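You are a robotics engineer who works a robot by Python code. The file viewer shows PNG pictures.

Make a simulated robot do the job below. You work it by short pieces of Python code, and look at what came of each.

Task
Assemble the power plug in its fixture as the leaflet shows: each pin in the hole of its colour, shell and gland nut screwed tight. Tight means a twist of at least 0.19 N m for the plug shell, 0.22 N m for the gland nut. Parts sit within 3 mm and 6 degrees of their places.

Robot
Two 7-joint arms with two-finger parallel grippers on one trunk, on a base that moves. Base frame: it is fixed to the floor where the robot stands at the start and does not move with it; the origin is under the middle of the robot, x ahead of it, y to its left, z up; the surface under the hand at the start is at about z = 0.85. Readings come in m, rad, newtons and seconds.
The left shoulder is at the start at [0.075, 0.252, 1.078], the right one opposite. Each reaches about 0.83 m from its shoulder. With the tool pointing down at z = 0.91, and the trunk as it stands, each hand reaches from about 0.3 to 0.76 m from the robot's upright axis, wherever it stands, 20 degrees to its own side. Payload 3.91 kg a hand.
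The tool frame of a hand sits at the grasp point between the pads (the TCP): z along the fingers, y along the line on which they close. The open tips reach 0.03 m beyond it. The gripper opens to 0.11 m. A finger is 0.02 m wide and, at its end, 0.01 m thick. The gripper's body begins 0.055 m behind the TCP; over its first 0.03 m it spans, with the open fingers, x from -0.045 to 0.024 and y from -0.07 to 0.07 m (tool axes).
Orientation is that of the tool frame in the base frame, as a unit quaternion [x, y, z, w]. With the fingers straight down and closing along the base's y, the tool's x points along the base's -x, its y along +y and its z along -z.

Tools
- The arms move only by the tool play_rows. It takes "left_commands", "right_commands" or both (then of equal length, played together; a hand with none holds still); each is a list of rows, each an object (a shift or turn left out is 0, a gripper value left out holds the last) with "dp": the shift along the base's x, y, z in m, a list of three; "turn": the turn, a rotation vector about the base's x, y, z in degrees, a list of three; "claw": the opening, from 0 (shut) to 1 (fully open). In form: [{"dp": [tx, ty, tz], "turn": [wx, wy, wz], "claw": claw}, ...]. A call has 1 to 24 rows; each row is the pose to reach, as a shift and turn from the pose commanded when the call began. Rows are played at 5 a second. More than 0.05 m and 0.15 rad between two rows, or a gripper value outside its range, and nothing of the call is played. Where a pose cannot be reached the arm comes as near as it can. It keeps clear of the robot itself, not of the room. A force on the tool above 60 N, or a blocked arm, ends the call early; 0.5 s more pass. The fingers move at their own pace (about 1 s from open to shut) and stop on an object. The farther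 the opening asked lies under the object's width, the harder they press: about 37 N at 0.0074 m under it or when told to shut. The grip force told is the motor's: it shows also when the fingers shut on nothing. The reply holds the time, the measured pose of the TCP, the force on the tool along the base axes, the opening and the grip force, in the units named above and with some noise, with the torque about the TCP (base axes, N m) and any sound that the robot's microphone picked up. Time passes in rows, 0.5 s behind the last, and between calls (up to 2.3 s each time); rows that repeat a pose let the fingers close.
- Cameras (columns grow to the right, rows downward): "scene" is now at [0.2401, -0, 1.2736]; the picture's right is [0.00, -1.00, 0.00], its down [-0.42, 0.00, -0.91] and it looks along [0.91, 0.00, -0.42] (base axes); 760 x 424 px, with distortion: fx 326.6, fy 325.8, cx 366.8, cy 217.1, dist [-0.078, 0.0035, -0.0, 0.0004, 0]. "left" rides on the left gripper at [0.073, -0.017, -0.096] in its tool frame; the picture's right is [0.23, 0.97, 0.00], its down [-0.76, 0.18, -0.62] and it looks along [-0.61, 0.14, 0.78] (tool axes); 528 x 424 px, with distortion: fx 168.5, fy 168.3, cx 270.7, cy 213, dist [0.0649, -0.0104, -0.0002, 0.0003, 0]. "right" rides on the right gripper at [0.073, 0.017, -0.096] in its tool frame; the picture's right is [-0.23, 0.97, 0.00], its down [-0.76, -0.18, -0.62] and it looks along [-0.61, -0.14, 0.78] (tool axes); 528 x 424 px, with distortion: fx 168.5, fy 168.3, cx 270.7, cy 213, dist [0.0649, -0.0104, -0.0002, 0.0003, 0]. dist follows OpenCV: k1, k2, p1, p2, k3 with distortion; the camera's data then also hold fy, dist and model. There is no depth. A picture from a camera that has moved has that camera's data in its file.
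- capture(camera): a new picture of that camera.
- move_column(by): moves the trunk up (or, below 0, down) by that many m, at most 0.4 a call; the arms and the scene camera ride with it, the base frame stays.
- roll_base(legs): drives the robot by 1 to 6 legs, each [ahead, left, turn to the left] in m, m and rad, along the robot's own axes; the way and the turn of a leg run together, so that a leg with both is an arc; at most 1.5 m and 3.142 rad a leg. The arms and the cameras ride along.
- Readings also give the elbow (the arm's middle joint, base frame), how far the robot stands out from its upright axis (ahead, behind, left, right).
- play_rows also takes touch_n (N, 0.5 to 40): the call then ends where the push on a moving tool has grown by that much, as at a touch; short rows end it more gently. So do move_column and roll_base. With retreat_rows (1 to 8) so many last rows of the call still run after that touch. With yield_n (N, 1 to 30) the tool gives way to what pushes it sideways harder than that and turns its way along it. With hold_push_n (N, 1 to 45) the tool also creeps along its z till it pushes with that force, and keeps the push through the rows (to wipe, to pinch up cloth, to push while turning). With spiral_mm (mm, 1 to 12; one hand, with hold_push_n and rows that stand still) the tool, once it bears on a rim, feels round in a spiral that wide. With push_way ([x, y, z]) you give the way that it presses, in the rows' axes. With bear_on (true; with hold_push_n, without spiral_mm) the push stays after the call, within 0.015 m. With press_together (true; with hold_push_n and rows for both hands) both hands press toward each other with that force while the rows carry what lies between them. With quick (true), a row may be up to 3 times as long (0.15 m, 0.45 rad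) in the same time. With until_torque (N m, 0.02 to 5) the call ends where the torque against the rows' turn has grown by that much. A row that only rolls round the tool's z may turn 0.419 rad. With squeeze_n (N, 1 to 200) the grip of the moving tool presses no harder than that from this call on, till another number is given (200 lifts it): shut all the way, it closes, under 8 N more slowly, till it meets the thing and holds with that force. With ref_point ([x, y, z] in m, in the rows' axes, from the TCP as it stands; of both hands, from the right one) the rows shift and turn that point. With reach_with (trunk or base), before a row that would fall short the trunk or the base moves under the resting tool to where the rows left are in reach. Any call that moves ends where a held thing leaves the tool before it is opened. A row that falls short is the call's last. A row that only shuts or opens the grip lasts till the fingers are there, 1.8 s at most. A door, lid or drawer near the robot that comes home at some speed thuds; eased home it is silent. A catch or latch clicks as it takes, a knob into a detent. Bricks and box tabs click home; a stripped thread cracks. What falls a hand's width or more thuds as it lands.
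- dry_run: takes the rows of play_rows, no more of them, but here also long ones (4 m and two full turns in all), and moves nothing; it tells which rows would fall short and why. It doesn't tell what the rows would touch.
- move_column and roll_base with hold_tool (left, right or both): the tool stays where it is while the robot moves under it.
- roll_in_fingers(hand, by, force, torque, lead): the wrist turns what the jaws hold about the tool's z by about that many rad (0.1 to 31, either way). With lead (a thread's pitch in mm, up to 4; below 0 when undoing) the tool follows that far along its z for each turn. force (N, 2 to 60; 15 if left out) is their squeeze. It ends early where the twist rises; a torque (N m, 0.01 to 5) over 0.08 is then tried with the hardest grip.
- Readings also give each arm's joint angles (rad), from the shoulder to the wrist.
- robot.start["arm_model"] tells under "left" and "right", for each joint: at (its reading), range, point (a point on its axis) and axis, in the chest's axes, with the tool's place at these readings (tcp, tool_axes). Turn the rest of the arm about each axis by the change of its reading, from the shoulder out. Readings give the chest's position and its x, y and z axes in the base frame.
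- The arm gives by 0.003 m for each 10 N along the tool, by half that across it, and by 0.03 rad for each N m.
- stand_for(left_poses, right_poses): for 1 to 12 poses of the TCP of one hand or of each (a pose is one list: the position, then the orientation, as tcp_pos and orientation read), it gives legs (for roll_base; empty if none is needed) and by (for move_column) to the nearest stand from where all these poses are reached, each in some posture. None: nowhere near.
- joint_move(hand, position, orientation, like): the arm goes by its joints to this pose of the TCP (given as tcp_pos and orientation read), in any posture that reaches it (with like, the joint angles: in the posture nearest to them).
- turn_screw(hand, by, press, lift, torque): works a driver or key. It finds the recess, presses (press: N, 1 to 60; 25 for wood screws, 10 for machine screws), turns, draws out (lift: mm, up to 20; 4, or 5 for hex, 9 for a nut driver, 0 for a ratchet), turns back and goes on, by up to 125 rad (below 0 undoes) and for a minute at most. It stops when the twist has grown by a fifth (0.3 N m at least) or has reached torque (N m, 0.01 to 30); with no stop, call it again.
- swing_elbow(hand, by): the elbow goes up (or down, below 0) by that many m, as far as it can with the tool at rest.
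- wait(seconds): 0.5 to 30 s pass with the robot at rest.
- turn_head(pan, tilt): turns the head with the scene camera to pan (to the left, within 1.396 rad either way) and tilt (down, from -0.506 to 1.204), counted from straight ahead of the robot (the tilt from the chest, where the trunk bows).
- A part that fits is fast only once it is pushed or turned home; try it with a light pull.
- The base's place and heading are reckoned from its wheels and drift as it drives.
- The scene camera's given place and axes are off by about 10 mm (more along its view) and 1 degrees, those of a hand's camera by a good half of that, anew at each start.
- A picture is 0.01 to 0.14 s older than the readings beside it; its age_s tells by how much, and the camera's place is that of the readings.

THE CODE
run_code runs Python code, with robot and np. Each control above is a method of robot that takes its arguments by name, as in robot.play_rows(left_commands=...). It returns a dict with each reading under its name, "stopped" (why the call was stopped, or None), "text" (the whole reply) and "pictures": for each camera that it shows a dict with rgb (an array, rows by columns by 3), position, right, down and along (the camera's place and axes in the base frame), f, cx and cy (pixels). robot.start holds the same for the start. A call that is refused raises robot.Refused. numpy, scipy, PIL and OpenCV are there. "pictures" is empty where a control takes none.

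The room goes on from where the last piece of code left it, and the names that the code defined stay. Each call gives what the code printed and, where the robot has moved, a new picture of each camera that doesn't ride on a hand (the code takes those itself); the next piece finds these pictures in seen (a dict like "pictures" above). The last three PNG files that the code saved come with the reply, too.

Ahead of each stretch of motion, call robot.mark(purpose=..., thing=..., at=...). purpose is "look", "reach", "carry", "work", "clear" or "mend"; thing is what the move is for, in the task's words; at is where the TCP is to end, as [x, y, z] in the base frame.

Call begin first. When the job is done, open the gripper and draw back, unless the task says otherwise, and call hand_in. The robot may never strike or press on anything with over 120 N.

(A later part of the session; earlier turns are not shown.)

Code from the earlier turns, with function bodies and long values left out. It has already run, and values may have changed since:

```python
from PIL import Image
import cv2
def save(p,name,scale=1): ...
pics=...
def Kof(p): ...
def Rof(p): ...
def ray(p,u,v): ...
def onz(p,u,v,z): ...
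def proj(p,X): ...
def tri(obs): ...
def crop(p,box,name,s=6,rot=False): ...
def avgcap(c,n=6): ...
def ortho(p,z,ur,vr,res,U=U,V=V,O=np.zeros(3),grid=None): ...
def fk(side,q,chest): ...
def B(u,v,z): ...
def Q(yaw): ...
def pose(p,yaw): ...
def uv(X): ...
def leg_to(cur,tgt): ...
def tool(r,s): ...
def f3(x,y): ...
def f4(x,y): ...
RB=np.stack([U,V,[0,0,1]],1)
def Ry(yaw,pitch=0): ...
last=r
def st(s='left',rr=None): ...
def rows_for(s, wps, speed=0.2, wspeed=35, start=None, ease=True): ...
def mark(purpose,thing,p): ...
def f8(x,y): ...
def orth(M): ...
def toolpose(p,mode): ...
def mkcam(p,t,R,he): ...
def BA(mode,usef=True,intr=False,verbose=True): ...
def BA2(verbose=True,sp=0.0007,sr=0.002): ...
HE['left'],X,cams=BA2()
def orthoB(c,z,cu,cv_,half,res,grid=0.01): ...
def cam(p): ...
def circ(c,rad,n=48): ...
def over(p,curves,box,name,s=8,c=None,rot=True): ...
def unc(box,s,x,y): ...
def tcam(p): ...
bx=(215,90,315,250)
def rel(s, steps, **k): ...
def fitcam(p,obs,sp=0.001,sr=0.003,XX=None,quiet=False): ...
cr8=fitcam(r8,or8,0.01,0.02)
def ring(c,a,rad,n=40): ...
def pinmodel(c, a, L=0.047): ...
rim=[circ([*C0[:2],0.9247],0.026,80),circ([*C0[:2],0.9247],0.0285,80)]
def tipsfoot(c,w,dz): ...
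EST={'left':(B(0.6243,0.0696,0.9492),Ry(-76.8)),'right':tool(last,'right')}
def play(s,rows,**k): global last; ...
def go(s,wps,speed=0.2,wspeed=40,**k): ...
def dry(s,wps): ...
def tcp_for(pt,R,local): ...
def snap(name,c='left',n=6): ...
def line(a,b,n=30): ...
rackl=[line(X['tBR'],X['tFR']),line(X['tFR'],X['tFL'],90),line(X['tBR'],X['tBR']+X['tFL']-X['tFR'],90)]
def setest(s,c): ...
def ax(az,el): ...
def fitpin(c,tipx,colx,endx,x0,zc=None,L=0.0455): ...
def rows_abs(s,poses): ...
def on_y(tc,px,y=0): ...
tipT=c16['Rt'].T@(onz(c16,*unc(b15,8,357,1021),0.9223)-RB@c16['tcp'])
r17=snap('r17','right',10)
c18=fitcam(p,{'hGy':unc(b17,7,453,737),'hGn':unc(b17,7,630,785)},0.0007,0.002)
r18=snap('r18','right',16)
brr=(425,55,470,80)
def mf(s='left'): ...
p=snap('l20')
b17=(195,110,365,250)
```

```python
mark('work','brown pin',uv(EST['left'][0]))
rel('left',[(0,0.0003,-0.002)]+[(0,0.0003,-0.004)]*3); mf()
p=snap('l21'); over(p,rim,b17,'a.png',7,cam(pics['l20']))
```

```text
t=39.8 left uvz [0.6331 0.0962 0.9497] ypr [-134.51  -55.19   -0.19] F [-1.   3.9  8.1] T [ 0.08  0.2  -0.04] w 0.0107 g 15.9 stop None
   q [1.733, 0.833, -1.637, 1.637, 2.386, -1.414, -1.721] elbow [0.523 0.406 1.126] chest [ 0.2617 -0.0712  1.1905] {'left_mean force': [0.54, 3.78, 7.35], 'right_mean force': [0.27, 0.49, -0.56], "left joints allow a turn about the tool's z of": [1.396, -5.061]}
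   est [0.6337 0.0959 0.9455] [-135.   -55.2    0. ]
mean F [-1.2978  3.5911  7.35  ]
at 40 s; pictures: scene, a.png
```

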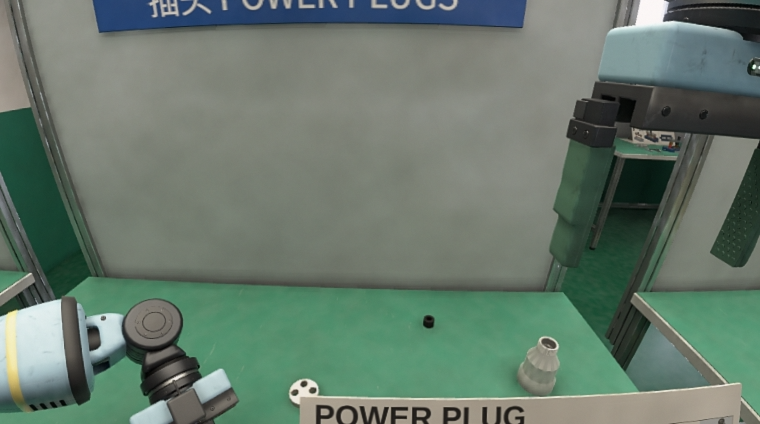

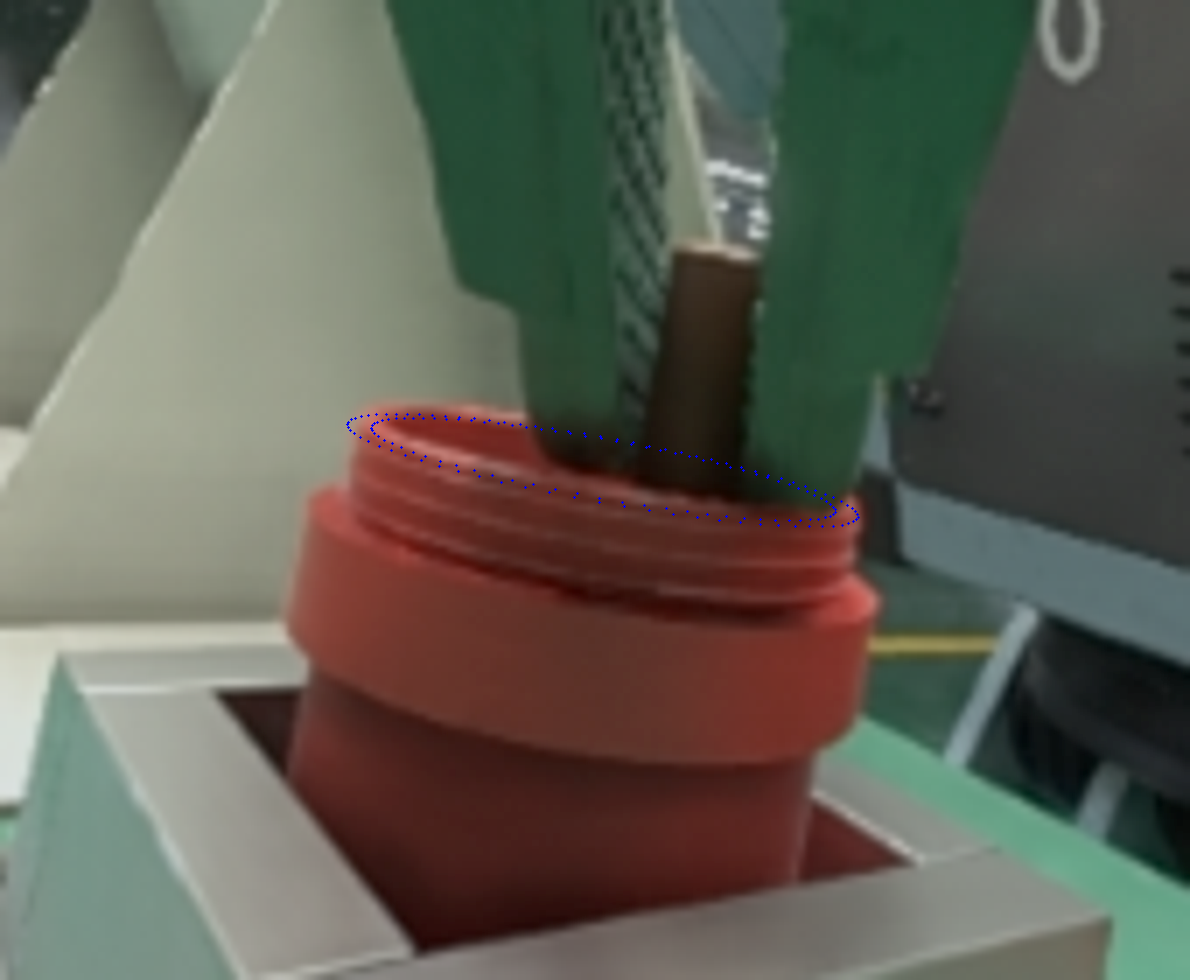

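```python
rel('left',[(0,0.0002,0.004)]+[(0,0.0002,0.006)]*3); mf()
p=snap('l22'); over(p,rim,b17,'a.png',7,cam(pics['l20']))
```

```text
t=40.7 left uvz [0.6334 0.0963 0.9514] ypr [-134.64  -55.05    0.03] F [-0.6  0.8 -0.4] T [ 0.04 -0.01 -0.01] w 0.0107 g 16.0 stop None
   q [1.737, 0.838, -1.632, 1.646, 2.384, -1.412, -1.716] elbow [0.52  0.408 1.129] chest [ 0.2622 -0.0714  1.1904] {'left_mean force': [0.27, 0.37, -0.6], 'right_mean force': [0.12, -0.39, -0.2], "left joints allow a turn about the tool's z of": [1.396, -5.061]}
   est [0.6337 0.0961 0.9515] [-135.   -55.2    0. ]
mean F [ 0.0647  0.4534 -0.6   ]
at 41 s; pictures: scene, a.png
```

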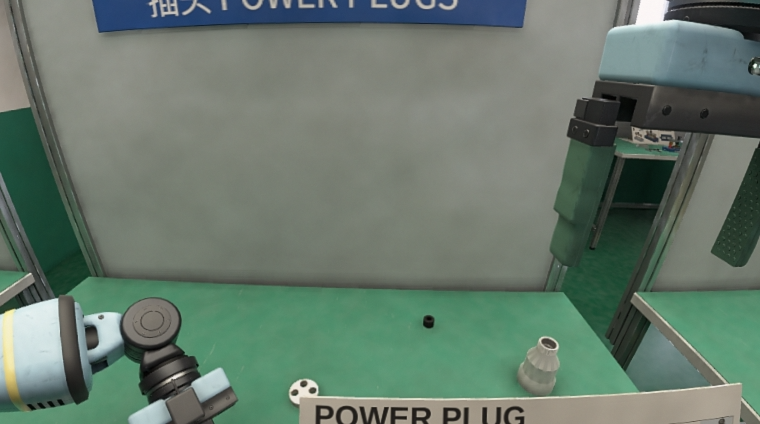

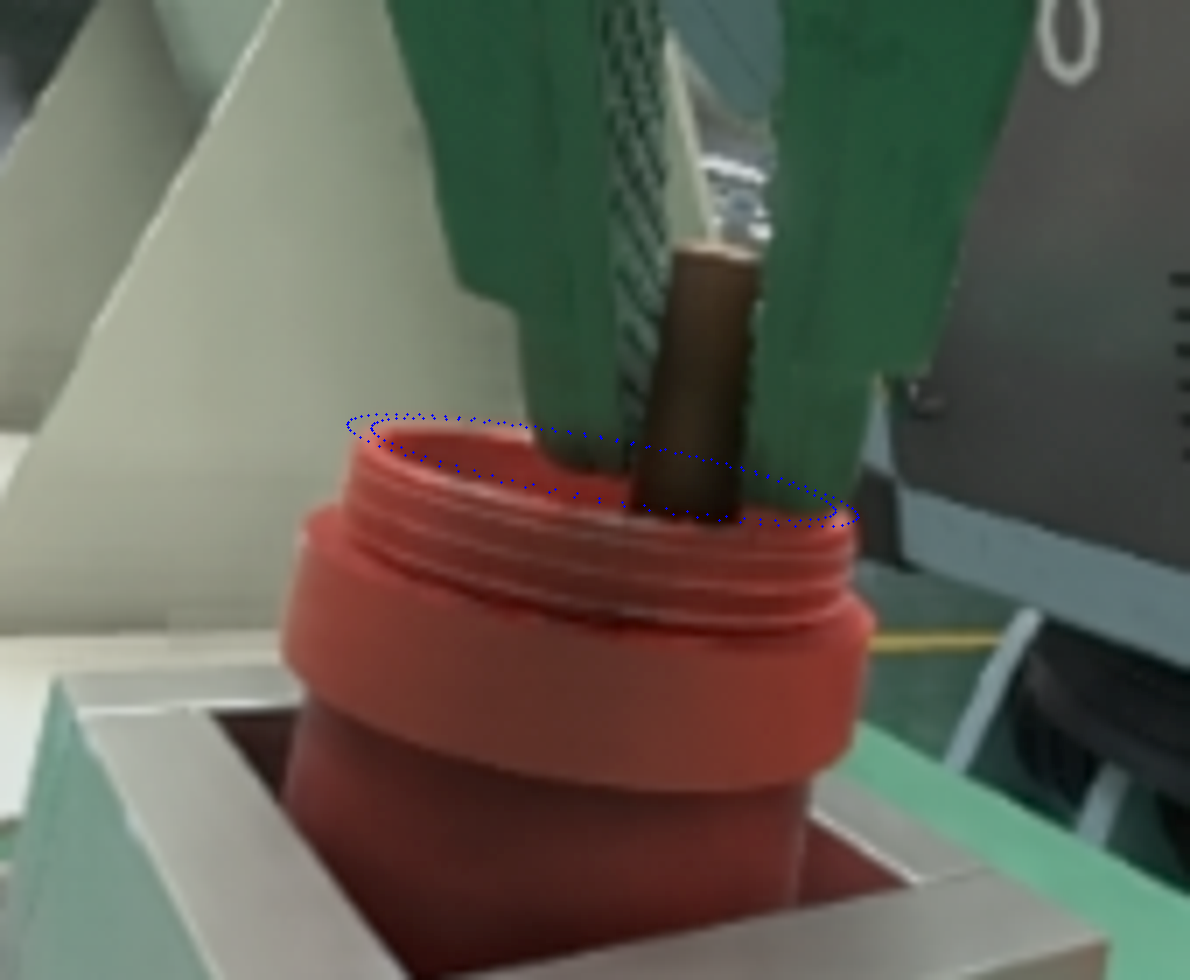

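```python
P0=uv(EST['left'][0]); mark('clear','brown pin',P0+[0.01,0.01,0.04])
rel('left',[(0,0,-0.0015),(0,0,-0.0015,0,0.23)])
P0=uv(EST['left'][0]); mark('reach','grey pin',(0.6197,0.2864,0.946))
go('left',[(P0+[0.012,0.013,0.028],Ry(-134,52),None),((0.635,0.19,1.0),Ry(-112,25),None),((0.621,0.275,0.995),Ry(-93,3),None),((0.6197,0.2864,0.975),Ry(-90),None),((0.6197,0.2864,0.946),Ry(-90),None)],speed=0.12)
p=snap('l23'); over(p,rackl+[circ(X['pGy'],0.0035),circ(X['pGn'],0.0035)],bx,'a.png',8)
```

```text
t=41.4 left uvz [0.6337 0.0951 0.9507] ypr [-134.64  -55.05    0.03] F [ 0.1 -0.5  0.5] T [-0.01  0.02 -0.01] w 0.0255 g 0.0 stop None
   q [1.735, 0.838, -1.632, 1.646, 2.382, -1.412, -1.717] elbow [0.52  0.409 1.128] chest [ 0.2621 -0.0714  1.1905] {"left joints allow a turn about the tool's z of": [1.396, -5.061]}
   est [0.6337 0.0961 0.95  ] [-135.   -55.2    0. ]
t=44.2 left uvz [0.6192 0.285  0.9474] ypr [-89.84   0.26   0.02] F [0.4 0.5 0.1] T [0. 0. 0.] w 0.0255 g 0.1 stop None
   q [2.014, 1.306, -1.791, 2.154, 1.492, -1.431, -0.717] elbow [0.397 0.493 1.183] chest [ 0.2622 -0.0714  1.1903] {"left joints allow a turn about the tool's z of": [2.269, -3.665]}
   est [0.6197 0.2864 0.946 ] [-90.   0.   0.]
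at 44 s; pictures: scene, a.png
```

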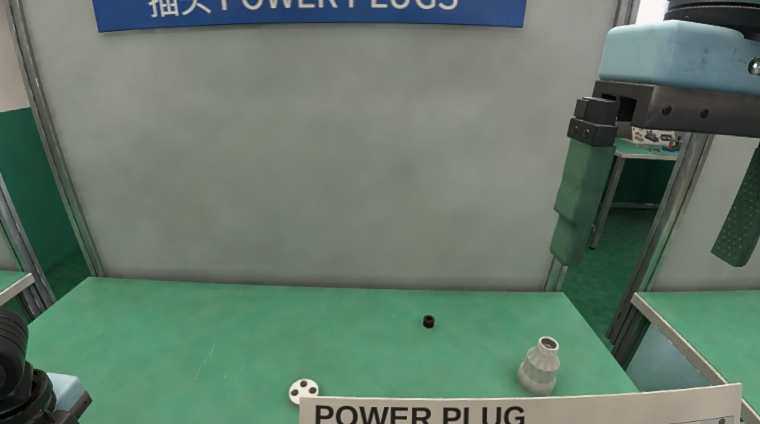

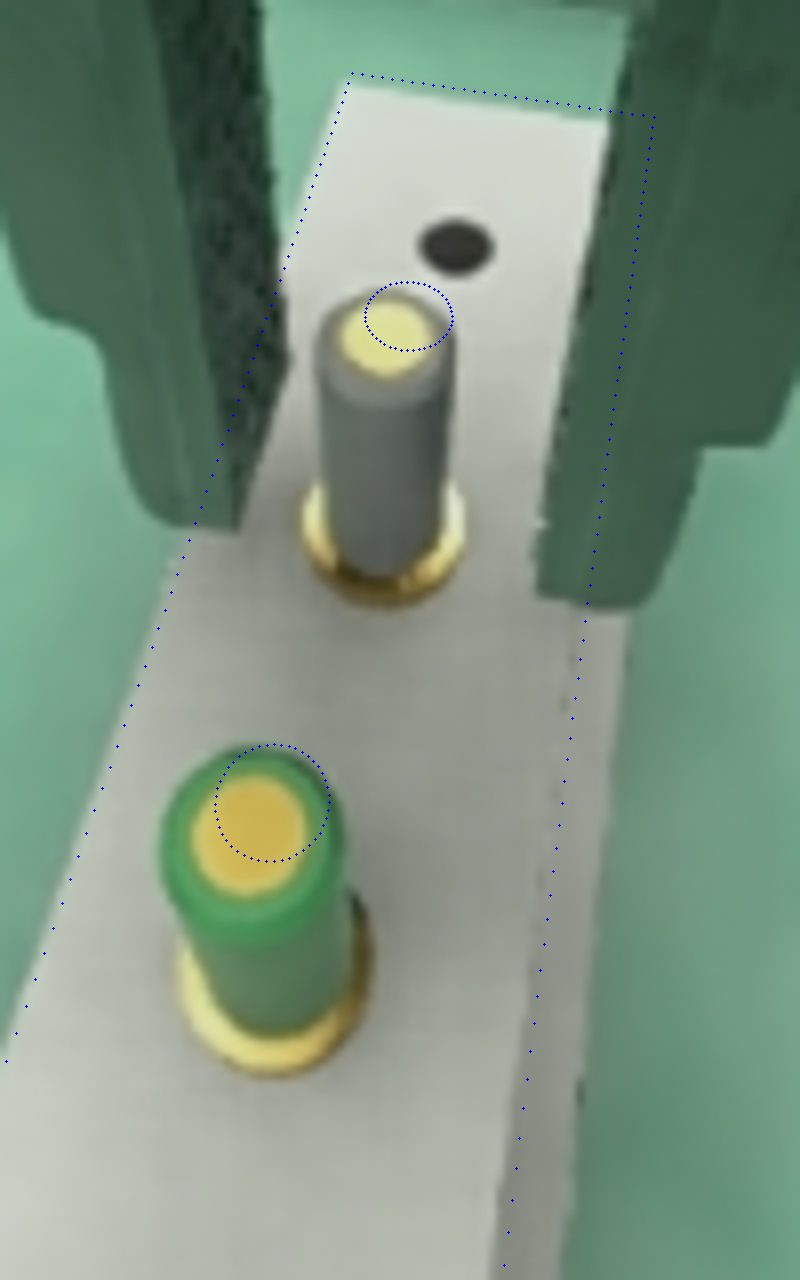

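```python
c=fitcam(p,{'pGy':unc(bx,8,386,338),'pGn':unc(bx,8,250,835),'rH':unc(bx,8,456,247),'tBR':unc(bx,8,340,80)})
setest('left',c); d=X['pGy']-c['tcp']; print(d)
rel('left',[(d[0],d[1],0,0,0.2),(d[0],d[1],0,0,0.16),(d[0],d[1],0,0,0)],squeeze_n=15); mf()
p=snap('l24'); over(p,[],bx,'a.png',6)
mark('carry','grey pin',(0.6202,0.0519,0.956))
rel('left',[(0,0,z) for z in (0.004,0.012,0.021,0.030,0.035)])
p=snap('l25'); over(p,[],bx,'b.png',6)
```

```text
fit d [-0.0011 -0.0021  0.0005  0.0036  0.0004 -0.0018] res px [-0.5  0.2  0.3  0.   0.1  0.1  0.  -0.4] true tcp [0.6186 0.2843 0.9465]
[ 0.0011  0.002  -0.0061]
t=45.6 left uvz [0.6179 0.2874 0.9472] ypr [-89.84   0.1    0.06] F [ 0.2 -0.4  0.3] T [-0.    0.01 -0.04] w 0.0109 g 15.6 stop None
   q [2.012, 1.307, -1.789, 2.15, 1.494, -1.431, -0.723] elbow [0.397 0.493 1.183] chest [ 0.2622 -0.0714  1.1903] {'left_mean force': [-0.38, -0.48, 0.03], 'right_mean force': [-0.1, 0.02, 0.14], "left joints allow a turn about the tool's z of": [2.269, -3.665]}
   est [0.6197 0.2864 0.9465] [-90.   0.   0.]
mean F [-0.1102 -0.6022  0.03  ]
t=47.1 left uvz [0.6198 0.288  0.9824] ypr [-89.84   0.1    0.06] F [-0.5  0.3  0.4] T [-0.02 -0.01  0.04] w 0.0108 g 16.1 stop None
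   q [2.128, 1.314, -1.798, 2.159, 1.571, -1.499, -0.731] elbow [0.394 0.496 1.193] chest [ 0.2628 -0.0715  1.1886] {"left joints allow a turn about the tool's z of": [2.269, -3.665]}
   est [0.6197 0.2864 0.9815] [-90.   0.   0.]
at 47 s; pictures: scene, a.png, b.png
```

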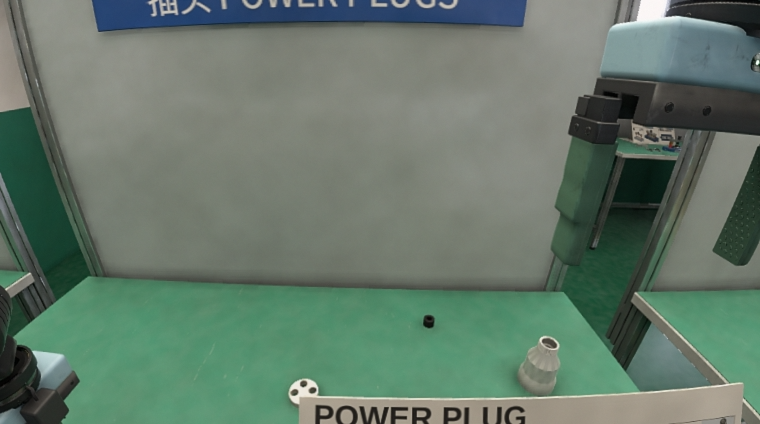

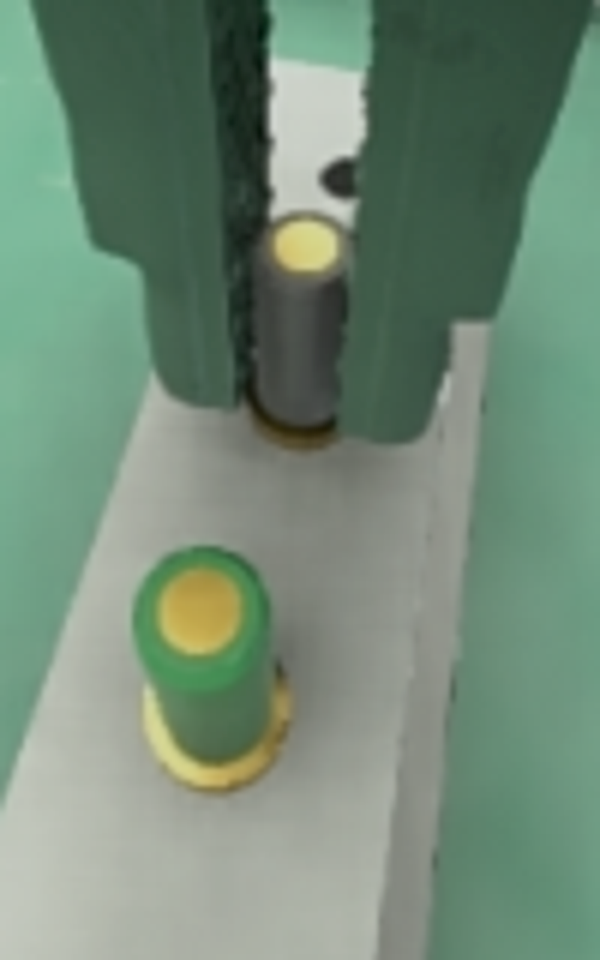

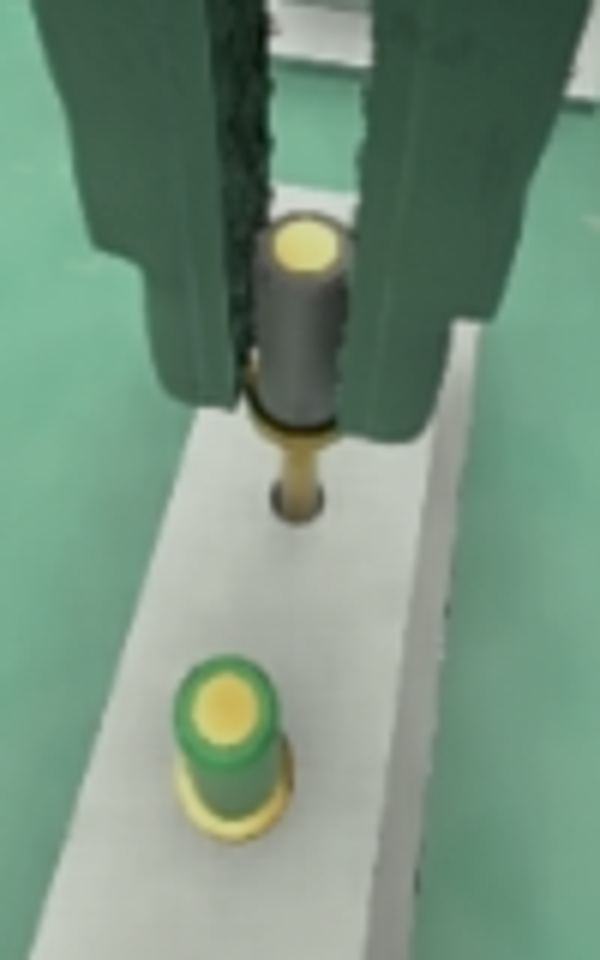

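```python
go('left',[((0.6197,0.2864,1.012),None,None),((0.6198,0.26,1.04),None,None),((0.620,0.15,1.052),None,None),((0.6202,0.07,1.048),None,None),((0.6202,0.0535,1.033),None,None),((0.6202,0.0525,1.012),None,None)],speed=0.11)
p=snap('l26'); bh=(220,90,320,220); holes=[circ(X[k],0.0038) for k in('hB','hK','hGy','hGn')]
over(p,rim+holes+[circ(X['hB']+[0,0,0.0341],0.0035)],bh,'a.png',9)
```

```text
t=50.4 left uvz [0.6205 0.055  1.012 ] ypr [-89.84   0.26   0.02] F [0.7 0.2 0.8] T [ 0.03  0.01 -0.03] w 0.0108 g 15.8 stop None
   q [2.124, 0.639, -1.707, 2.129, 1.674, -1.477, -0.094] elbow [0.561 0.354 1.228] chest [ 0.2624 -0.0731  1.1903] {"left joints allow a turn about the tool's z of": [2.793, -3.142]}
   est [0.6202 0.0525 1.012 ] [-90.   0.   0.]
at 50 s; pictures: scene, a.png
```

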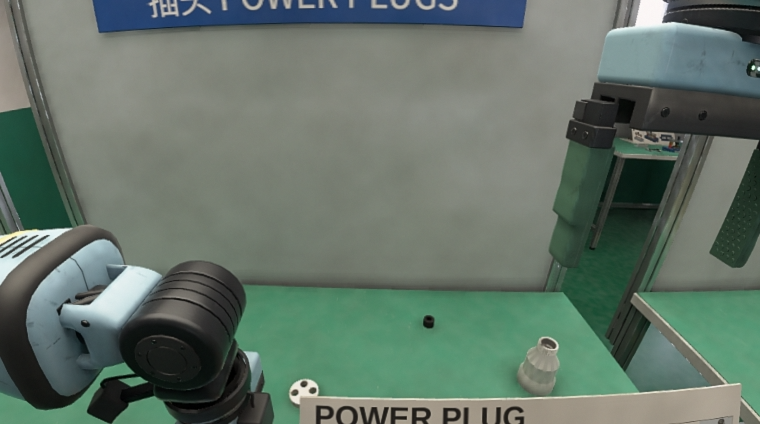

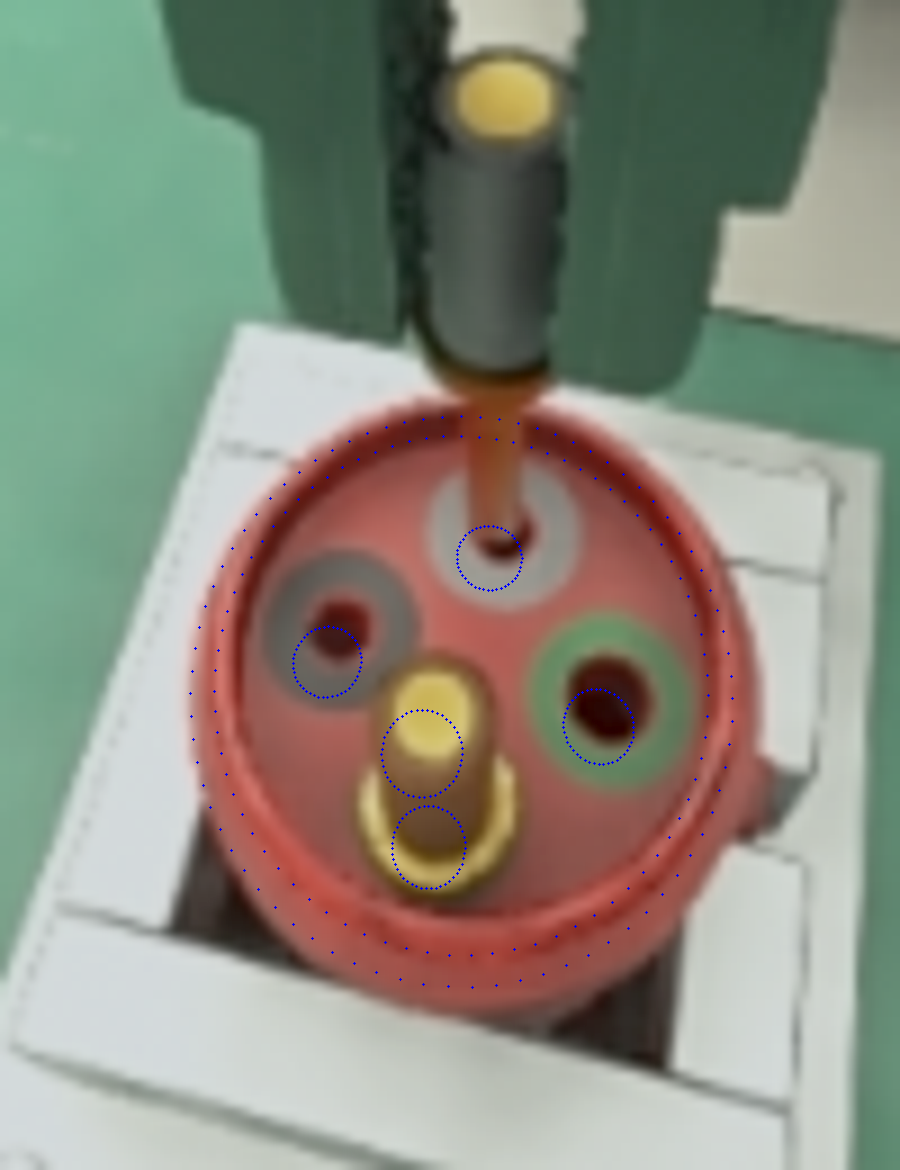

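```python
c=fitcam(p,{'hK':unc(bh,9,341,629),'hGn':unc(bh,9,610,700),'hGy':unc(bh,9,503,532)},0.002,0.002)
tT=onz(tcam(p),*unc(bh,9,495,524),0.0858); print('tip in tool',tT,'top',onz(tcam(p),*unc(bh,9,505,99),0.0062))
print(uv(RB@c['tcp']+c['Rt']@tT)); print('brown top',uv(onz(c,*unc(bh,9,434,713),0.9498)),'collar',uv(onz(c,*unc(bh,9,438,806),0.9197)))
c25=fitcam(pics['l25'],{'pGn':unc(bx,6,226,709),'rH2':unc(bx,6,297,498)},0.002,0.002,dict(X,rH2=np.array([0.620,0.2864,0.9062])))
```

```text
fit d [ 0.0008  0.003  -0.001   0.0002  0.0002  0.001 ] res px [ 0.  -0.5 -0.1  0.3  0.1  0.1] true tcp [0.621  0.0555 1.011 ]
tip in tool [-0.0005 -0.0005  0.0858] top [ 0.0008 -0.0002  0.0062]
[0.6205 0.055  0.9252]
brown top [0.6205 0.0827 0.9498] collar [0.6205 0.083  0.9197]
fit d [ 0.0004  0.0002 -0.0018  0.0005  0.0004 -0.0004] res px [ 0.1  0.1 -0.1 -0.2] true tcp [0.62   0.2866 0.9796]
at 50 s; pictures: none, as the robot has not moved
```

```python
setest('left',c)
rel('left',[(-0.0003,-0.0031,-0.003),(-0.0003,-0.0031,-0.006)])
p=snap('l27'); over(p,rim+holes+[circ(X['hB']+[0,0,0.0341],0.0035)],bh,'a.png',9)
```

```text
t=51.0 left uvz [0.6202 0.0505 1.0055] ypr [-89.84   0.1    0.06] F [ 0.3  0.4 -0.6] T [-0.02  0.01 -0.02] w 0.0108 g 15.9 stop None
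   q [2.114, 0.627, -1.712, 2.126, 1.66, -1.468, -0.086] elbow [0.565 0.353 1.229] chest [ 0.2625 -0.0731  1.1903] {"left joints allow a turn about the tool's z of": [2.793, -3.142]}
   est [0.6207 0.0524 1.005 ] [-90.   0.   0.]
at 51 s; pictures: scene, a.png
```

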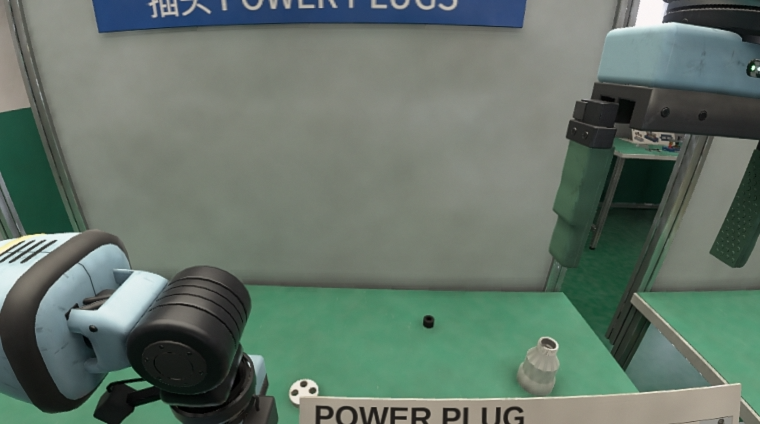

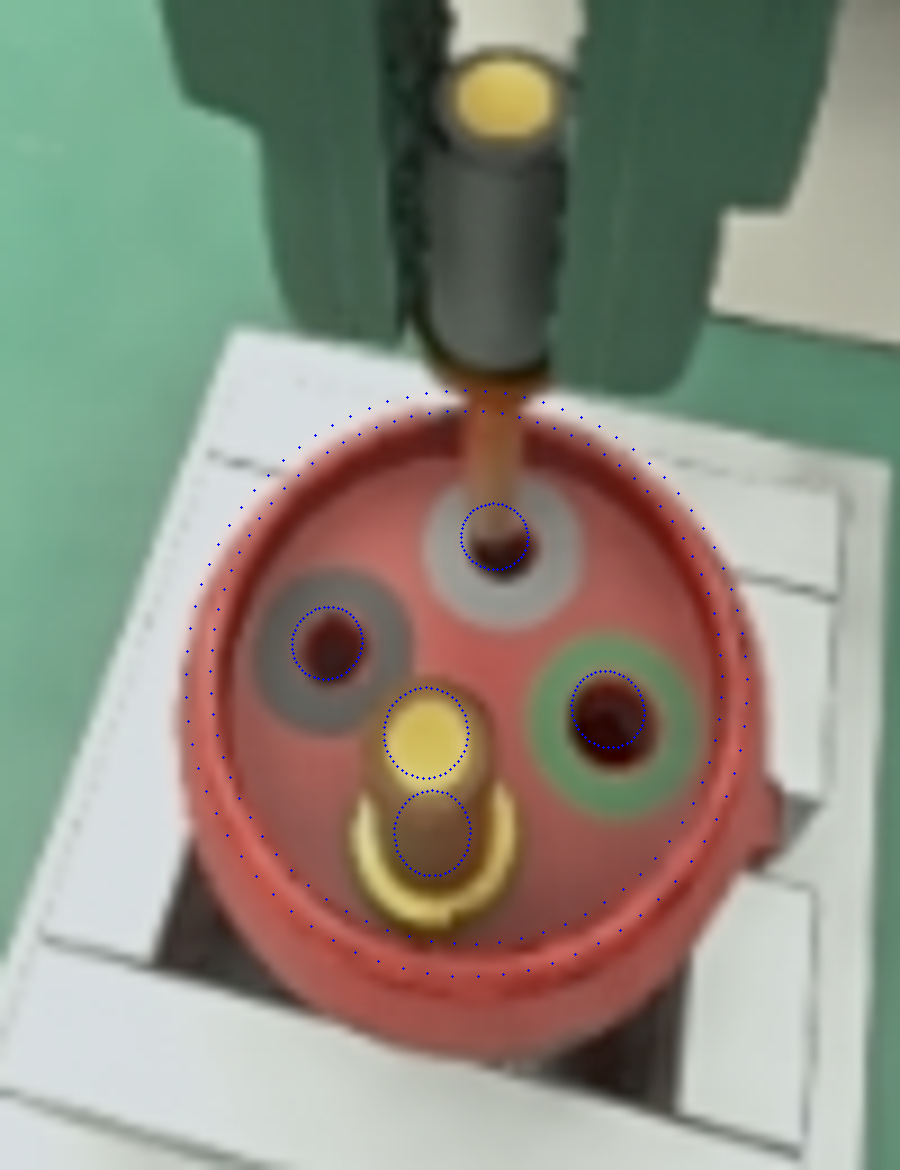

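```python
c=fitcam(p,{'hK':unc(bh,9,332,651),'hGn':unc(bh,9,613,726),'hGy':unc(bh,9,503,549)},0.002,0.002)
tp=uv(RB@c['tcp']+c['Rt']@tT); d=(X['hGy']-tp)*0.8; print(tp,d); setest('left',c)
rel('left',[(d[0],d[1],-z) for z in (0.001,0.003,0.006,0.009,0.014,0.019,0.024,0.029,0.034,0.039,0.043,0.046,0.048,0.050,0.052)],touch_n=5)
p=snap('l28'); bh2=(205,100,335,240); over(p,rim+holes+[circ(X['hB']+[0,0,0.0341],0.0035)],bh2,'a.png',7)
```

```text
fit d [ 0.0009 -0.0011  0.0002 -0.0001  0.0002  0.0012] res px [-0.1 -0.5 -0.2  0.4  0.3  0.1] true tcp [0.6217 0.0513 1.0052]
[0.6211 0.0508 0.9194] [-0.0008  0.0009 -0.0029]
t=54.8 left uvz [0.6188 0.0501 0.9569] ypr [-89.84   0.26   0.02] F [-0.1 -0.   0.2] T [ 0.   -0.01 -0.02] w 0.0108 g 15.6 stop stopped in row 15 (left hand): the force on the tool changed by as much as was asked; the commanded pose now lies on the row's line, as far along as the tool got
   q [2.035, 0.618, -1.787, 2.124, 1.543, -1.398, -0.07] elbow [0.567 0.352 1.2  ] chest [ 0.2625 -0.0731  1.1902] {"left joints allow a turn about the tool's z of": [2.793, -2.967], 'stopped in row 15 (left hand)': "the force on the tool changed by as much as was asked; the commanded pose now lies on the row's line, as far along as the tool got"}
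   est [0.6209 0.0522 0.9569] [-90.   0.   0.]
at 55 s; pictures: scene, a.png
```

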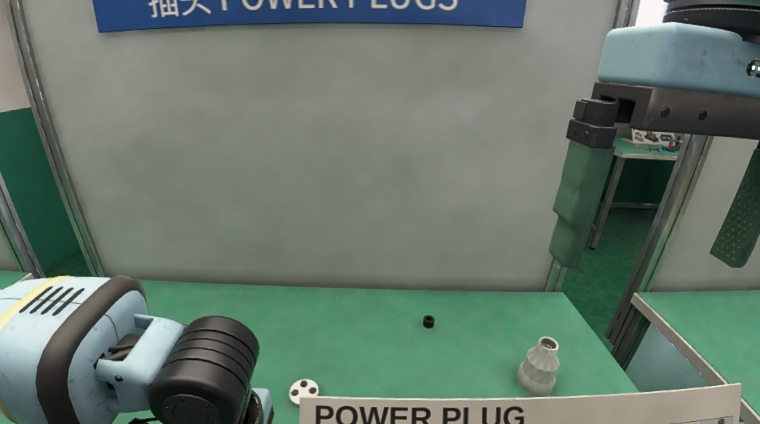

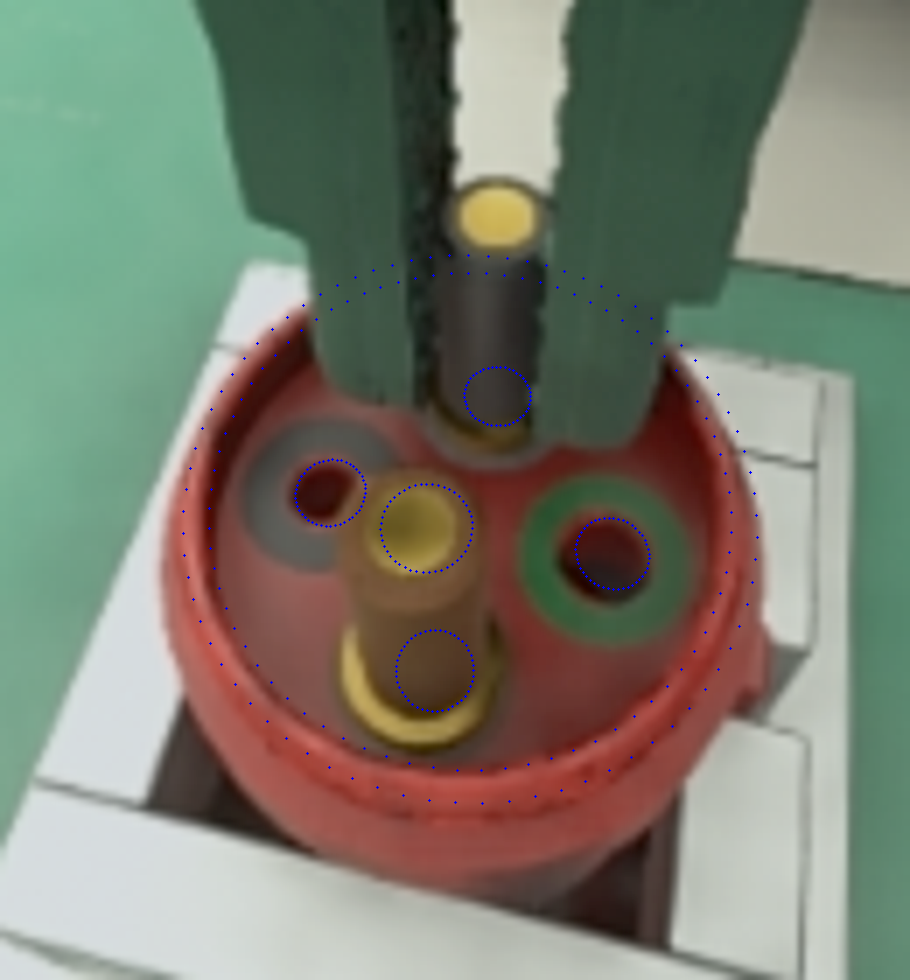

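```python
mark('work','grey pin',uv(EST['left'][0]))
rel('left',[(0,0,-0.003)]+[(0,0,-0.0055)]*3); mf()
p=snap('l29'); over(p,[],bh2,'a.png',5)
rel('left',[(0,0,0.005)]+[(0,0,0.007)]*2); mf()
p=snap('l30'); over(p,[],bh2,'b.png',5)
```

```text
t=55.7 left uvz [0.6189 0.0501 0.9564] ypr [-90.15   0.1    0.06] F [-3.3 -0.6 13.6] T [-0.02  0.08  0.02] w 0.0109 g 16.2 stop None
   q [2.032, 0.621, -1.785, 2.122, 1.539, -1.395, -0.073] elbow [0.565 0.349 1.2  ] chest [ 0.2596 -0.0734  1.1911] {'left_mean force': [-2.22, 0.77, 14.31], 'right_mean force': [0.52, 0.28, 0.38], "left joints allow a turn about the tool's z of": [2.793, -2.967]}
   est [0.6209 0.0522 0.9514] [-90.   0.   0.]
mean F [-2.3216 -0.3624 14.31  ]
t=56.5 left uvz [0.6195 0.0527 0.9565] ypr [-89.99   0.1    0.06] F [-0.1 -0.  -0.8] T [-0.01  0.    0.  ] w 0.0108 g 15.8 stop None
   q [2.035, 0.623, -1.784, 2.126, 1.543, -1.4, -0.072] elbow [0.567 0.352 1.204] chest [ 0.2623 -0.0723  1.19  ] {"left joints allow a turn about the tool's z of": [2.793, -2.967]}
   est [0.6209 0.0522 0.9584] [-90.   0.   0.]
Traceback (most recent call last):
  File "code51", line 5, in <module>
    rel('left',[(0,0,0.005)]+[(0,0,0.007)]*2); mf()
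                                               ~~^^
  File "code41", line 4, in mf
    def mf(s='left'): print('mean F',RB.T@last[s+'_mean force'])
                                          ~~~~^^^^^^^^^^^^^^^^^
KeyError: 'left_mean force'
at 56 s; pictures: scene, a.png
```

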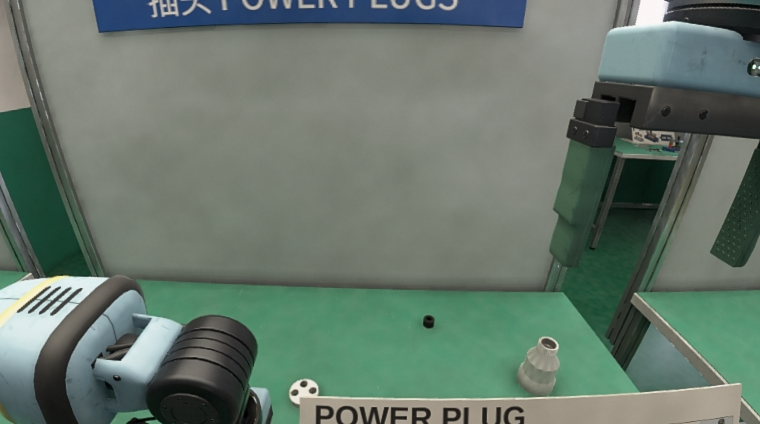

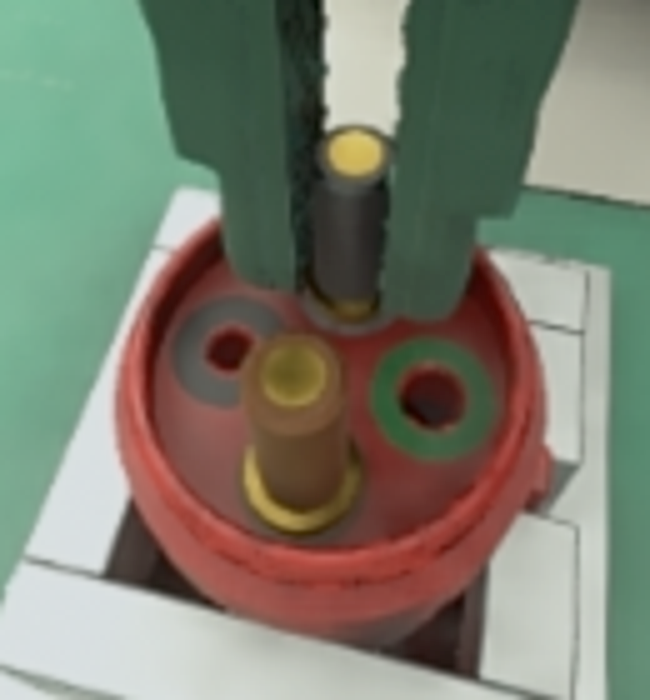

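```python
def mf(s='left'):
    if s+'_mean force' in last: print('mean F',RB.T@last[s+'_mean force'])
p=snap('l30')
ims=[]
for n in('l28','l29','l30'):
    over(pics[n],[],(235,125,305,220),'t.png',7); ims.append(np.array(Image.open('t.png')))
Image.fromarray(np.hstack(ims)).save('t.png')
def shift(a,b,box):
    A=cv2.cvtColor(a['rgb'],cv2.COLOR_RGB2GRAY).astype(np.float32); Bq=cv2.cvtColor(b['rgb'],cv2.COLOR_RGB2GRAY).astype(np.float32)
    W=np.array([[1,0,box[0]],[0,1,box[1]]],np.float32)
    cc,W=cv2.findTransformECC(A[box[1]:box[3],box[0]:box[2]],Bq,W,cv2.MOTION_TRANSLATION,(3,100,1e-6),None,1); return W[:,2]-box[:2],cc
for n in('l29','l30'): print(n,shift(pics['l28'],pics[n],(235,148,260,172)),shift(pics['l28'],pics[n],(255,200,272,218)))
```

```text
l29 (array([-0.0776,  0.397 ]), 0.9818950996863985) (array([-0.0408,  0.3789]), 0.992514020949656)
l30 (array([0.1246, 0.5934]), 0.9805127962406414) (array([-0.0191,  0.4636]), 0.991449198602283)
at 56 s; pictures: t.png
```

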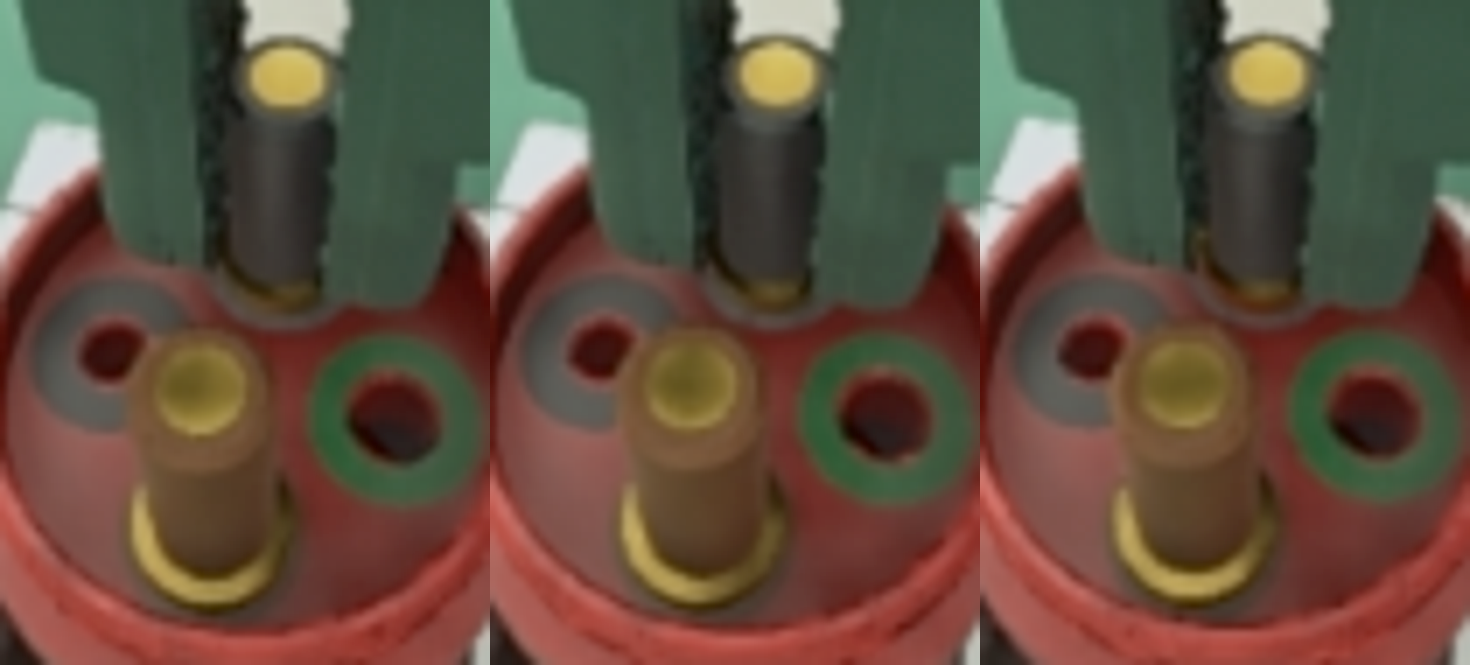

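```python
P0=uv(EST['left'][0]); mark('clear','grey pin',P0+[0,0,0.04])
rel('left',[(0,0,-0.001),(0,0,-0.001,0,0.22)])
EST['left']=(B(0.6200,0.0522,0.9568),EST['left'][1])
mark('reach','black pin',(0.623,0.3663,0.9465))
go('left',[((0.620,0.0535,0.988),None,None),((0.6205,0.11,1.004),Ry(-72),None),((0.622,0.30,1.002),Ry(-16),None),((0.623,0.363,0.985),Ry(0),None),((0.623,0.3675,0.968),Ry(0),None),((0.623,0.3675,0.9465),Ry(0),None)],speed=0.14)
p=snap('l31'); bw=(185,110,345,230); over(p,rackl+[circ(X['pK'],0.0035),circ(X['pGn'],0.0035)],bw,'a.png',8)
```

```text
t=57.1 left uvz [0.6189 0.0521 0.956 ] ypr [-89.99   0.1    0.06] F [-0.   1.3  0.3] T [-0.03 -0.01  0.  ] w 0.0238 g 0.1 stop None
   q [2.033, 0.621, -1.784, 2.126, 1.541, -1.4, -0.072] elbow [0.567 0.352 1.204] chest [ 0.2624 -0.0724  1.1901] {"left joints allow a turn about the tool's z of": [2.793, -2.967]}
   est [0.6209 0.0522 0.9574] [-90.   0.   0.]
t=60.5 left uvz [0.6224 0.3669 0.945 ] ypr [ 0.12  0.11 -0.03] F [0.1 0.3 0.1] T [-0.02  0.04  0.03] w 0.0238 g 0.1 stop None
   q [2.026, 1.445, -1.801, 2.014, 1.515, -1.428, 0.572] elbow [0.349 0.507 1.182] chest [ 0.2625 -0.0724  1.1898] {"left joints allow a turn about the tool's z of": [3.491, -2.443]}
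   est [0.623  0.3675 0.9465] [ 0.  0. -0.]
at 61 s; pictures: scene, a.png
```

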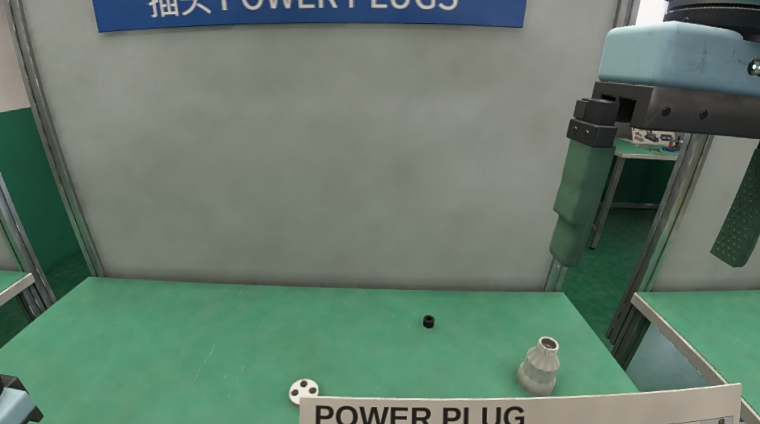

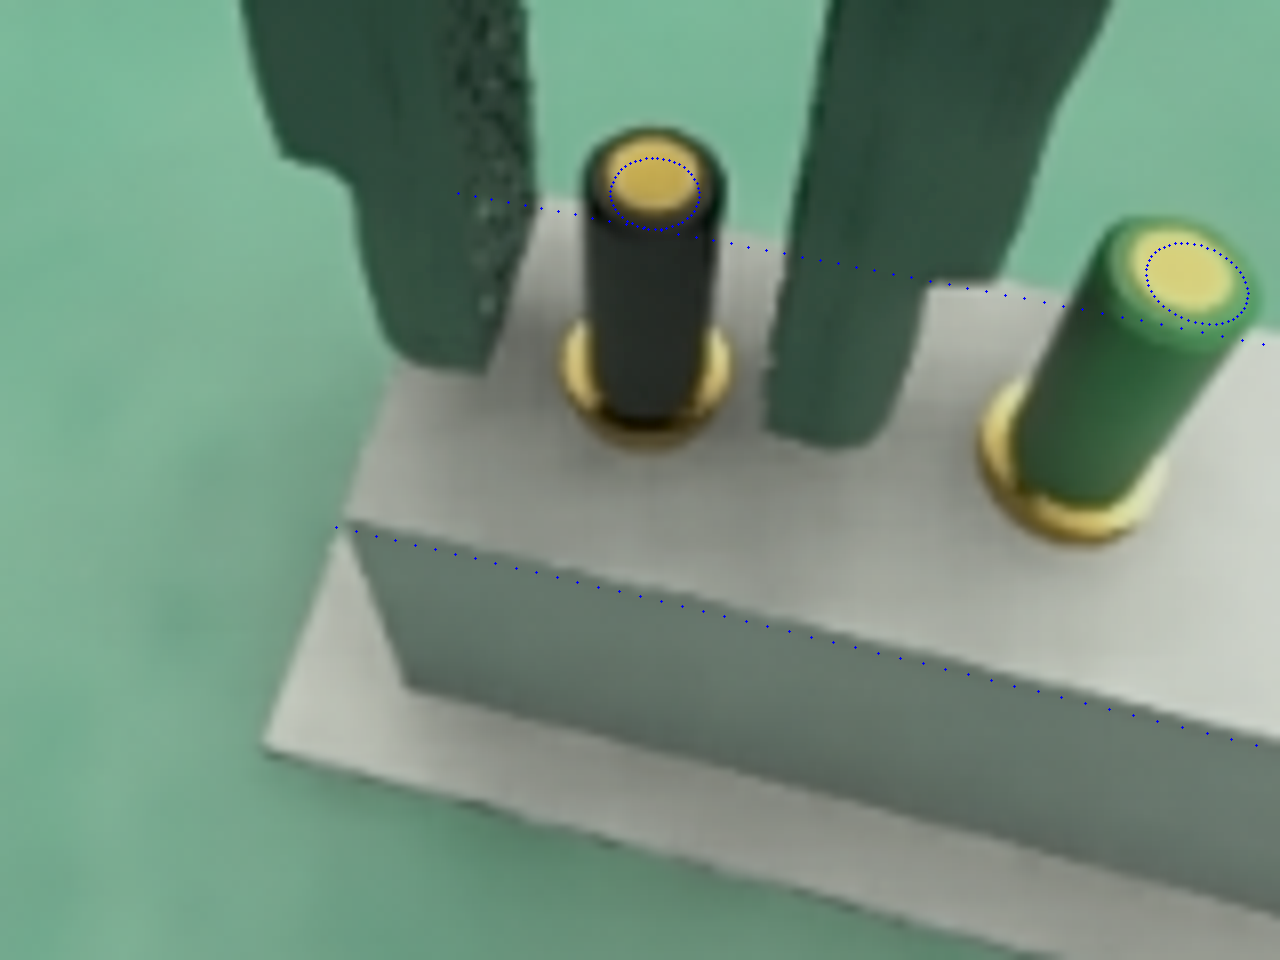

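```python
c=fitcam(p,{'pK':unc(bw,8,654,175),'pGn':unc(bw,8,1181,271),'rFL':unc(bw,8,262,745)},0.0015,0.002)
setest('left',c); d=X['pK']+[0.003,0,0.0062]-c['tcp']; print(d)
assert np.abs(d).max()<0.004
rel('left',[(*d,0,0.17),(*d,0,0.16),(*d,0,0)],squeeze_n=15); mf()
p=snap('l32'); over(p,[],bh,'b.png',6)
assert 0.009<last['left_gripper_width']<0.013
mark('carry','black pin',(0.6385,0.0675,0.956))
P0=uv(EST['left'][0])
ps=[(P0+[0,0,z],Ry(0)) for z in (0.004,0.012,0.022,0.033,0.045,0.058,0.072)]+[((0.6235,0.358,1.034),Ry(0)),((0.625,0.333,1.044),Ry(0)),((0.627,0.295,1.049),Ry(0)),((0.629,0.25,1.051),Ry(0)),((0.6315,0.205,1.052),Ry(0)),((0.634,0.16,1.052),Ry(0)),((0.636,0.12,1.052),Ry(0)),((0.6378,0.088,1.051),Ry(0)),((0.6385,0.071,1.047),Ry(0)),((0.6385,0.066,1.038),Ry(0)),((0.6385,0.0655,1.026),Ry(0)),((0.6385,0.0655,1.015),Ry(0)),((0.6385,0.0655,1.009),Ry(0))]
play('left',rows_abs('left',ps))
p=snap('l33'); tops=lambda ks:[circ(X[k]+[0,0,0.0341],0.0035) for k in ks]
over(p,rim+holes+tops(['hB','hGy']),bh,'a.png',9)
```

```text
fit d [-0.002  -0.0006  0.0008 -0.002   0.      0.0018] res px [ 0.3 -0.5 -0.2  0.5 -0.1 -0. ] true tcp [0.621  0.3669 0.9473]
[ 0.0018 -0.0006 -0.0008]
t=61.8 left uvz [0.6238 0.3655 0.9456] ypr [-0.02  0.03  0.11] F [-0.6  0.9  0.1] T [ 0.02 -0.02 -0.01] w 0.0111 g 16.2 stop None
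   q [2.025, 1.438, -1.801, 2.009, 1.515, -1.426, 0.576] elbow [0.354 0.506 1.184] chest [ 0.2625 -0.0723  1.1898] {'left_mean force': [0.1, 0.06, 0.3], 'right_mean force': [-0.04, 0.09, 0.15], "left joints allow a turn about the tool's z of": [3.491, -2.269]}
   est [0.6229 0.3663 0.9465] [ 0.  0. -0.]
mean F [0.0601 0.0999 0.3   ]
t=66.2 left uvz [0.6397 0.0662 1.0074] ypr [-0.02  0.14  0.08] F [-0.1 -0.3 -0.2] T [ 0.01 -0.02 -0.01] w 0.0111 g 16.7 stop None
   q [2.131, 0.661, -1.738, 2.072, 1.674, -1.454, 1.395] elbow [0.555 0.357 1.23 ] chest [ 0.2618 -0.0723  1.1921] {"left joints allow a turn about the tool's z of": [4.363, -1.571]}
   est [0.6385 0.0655 1.009 ] [0. 0. 0.]
at 66 s; pictures: scene, b.png, a.png
```

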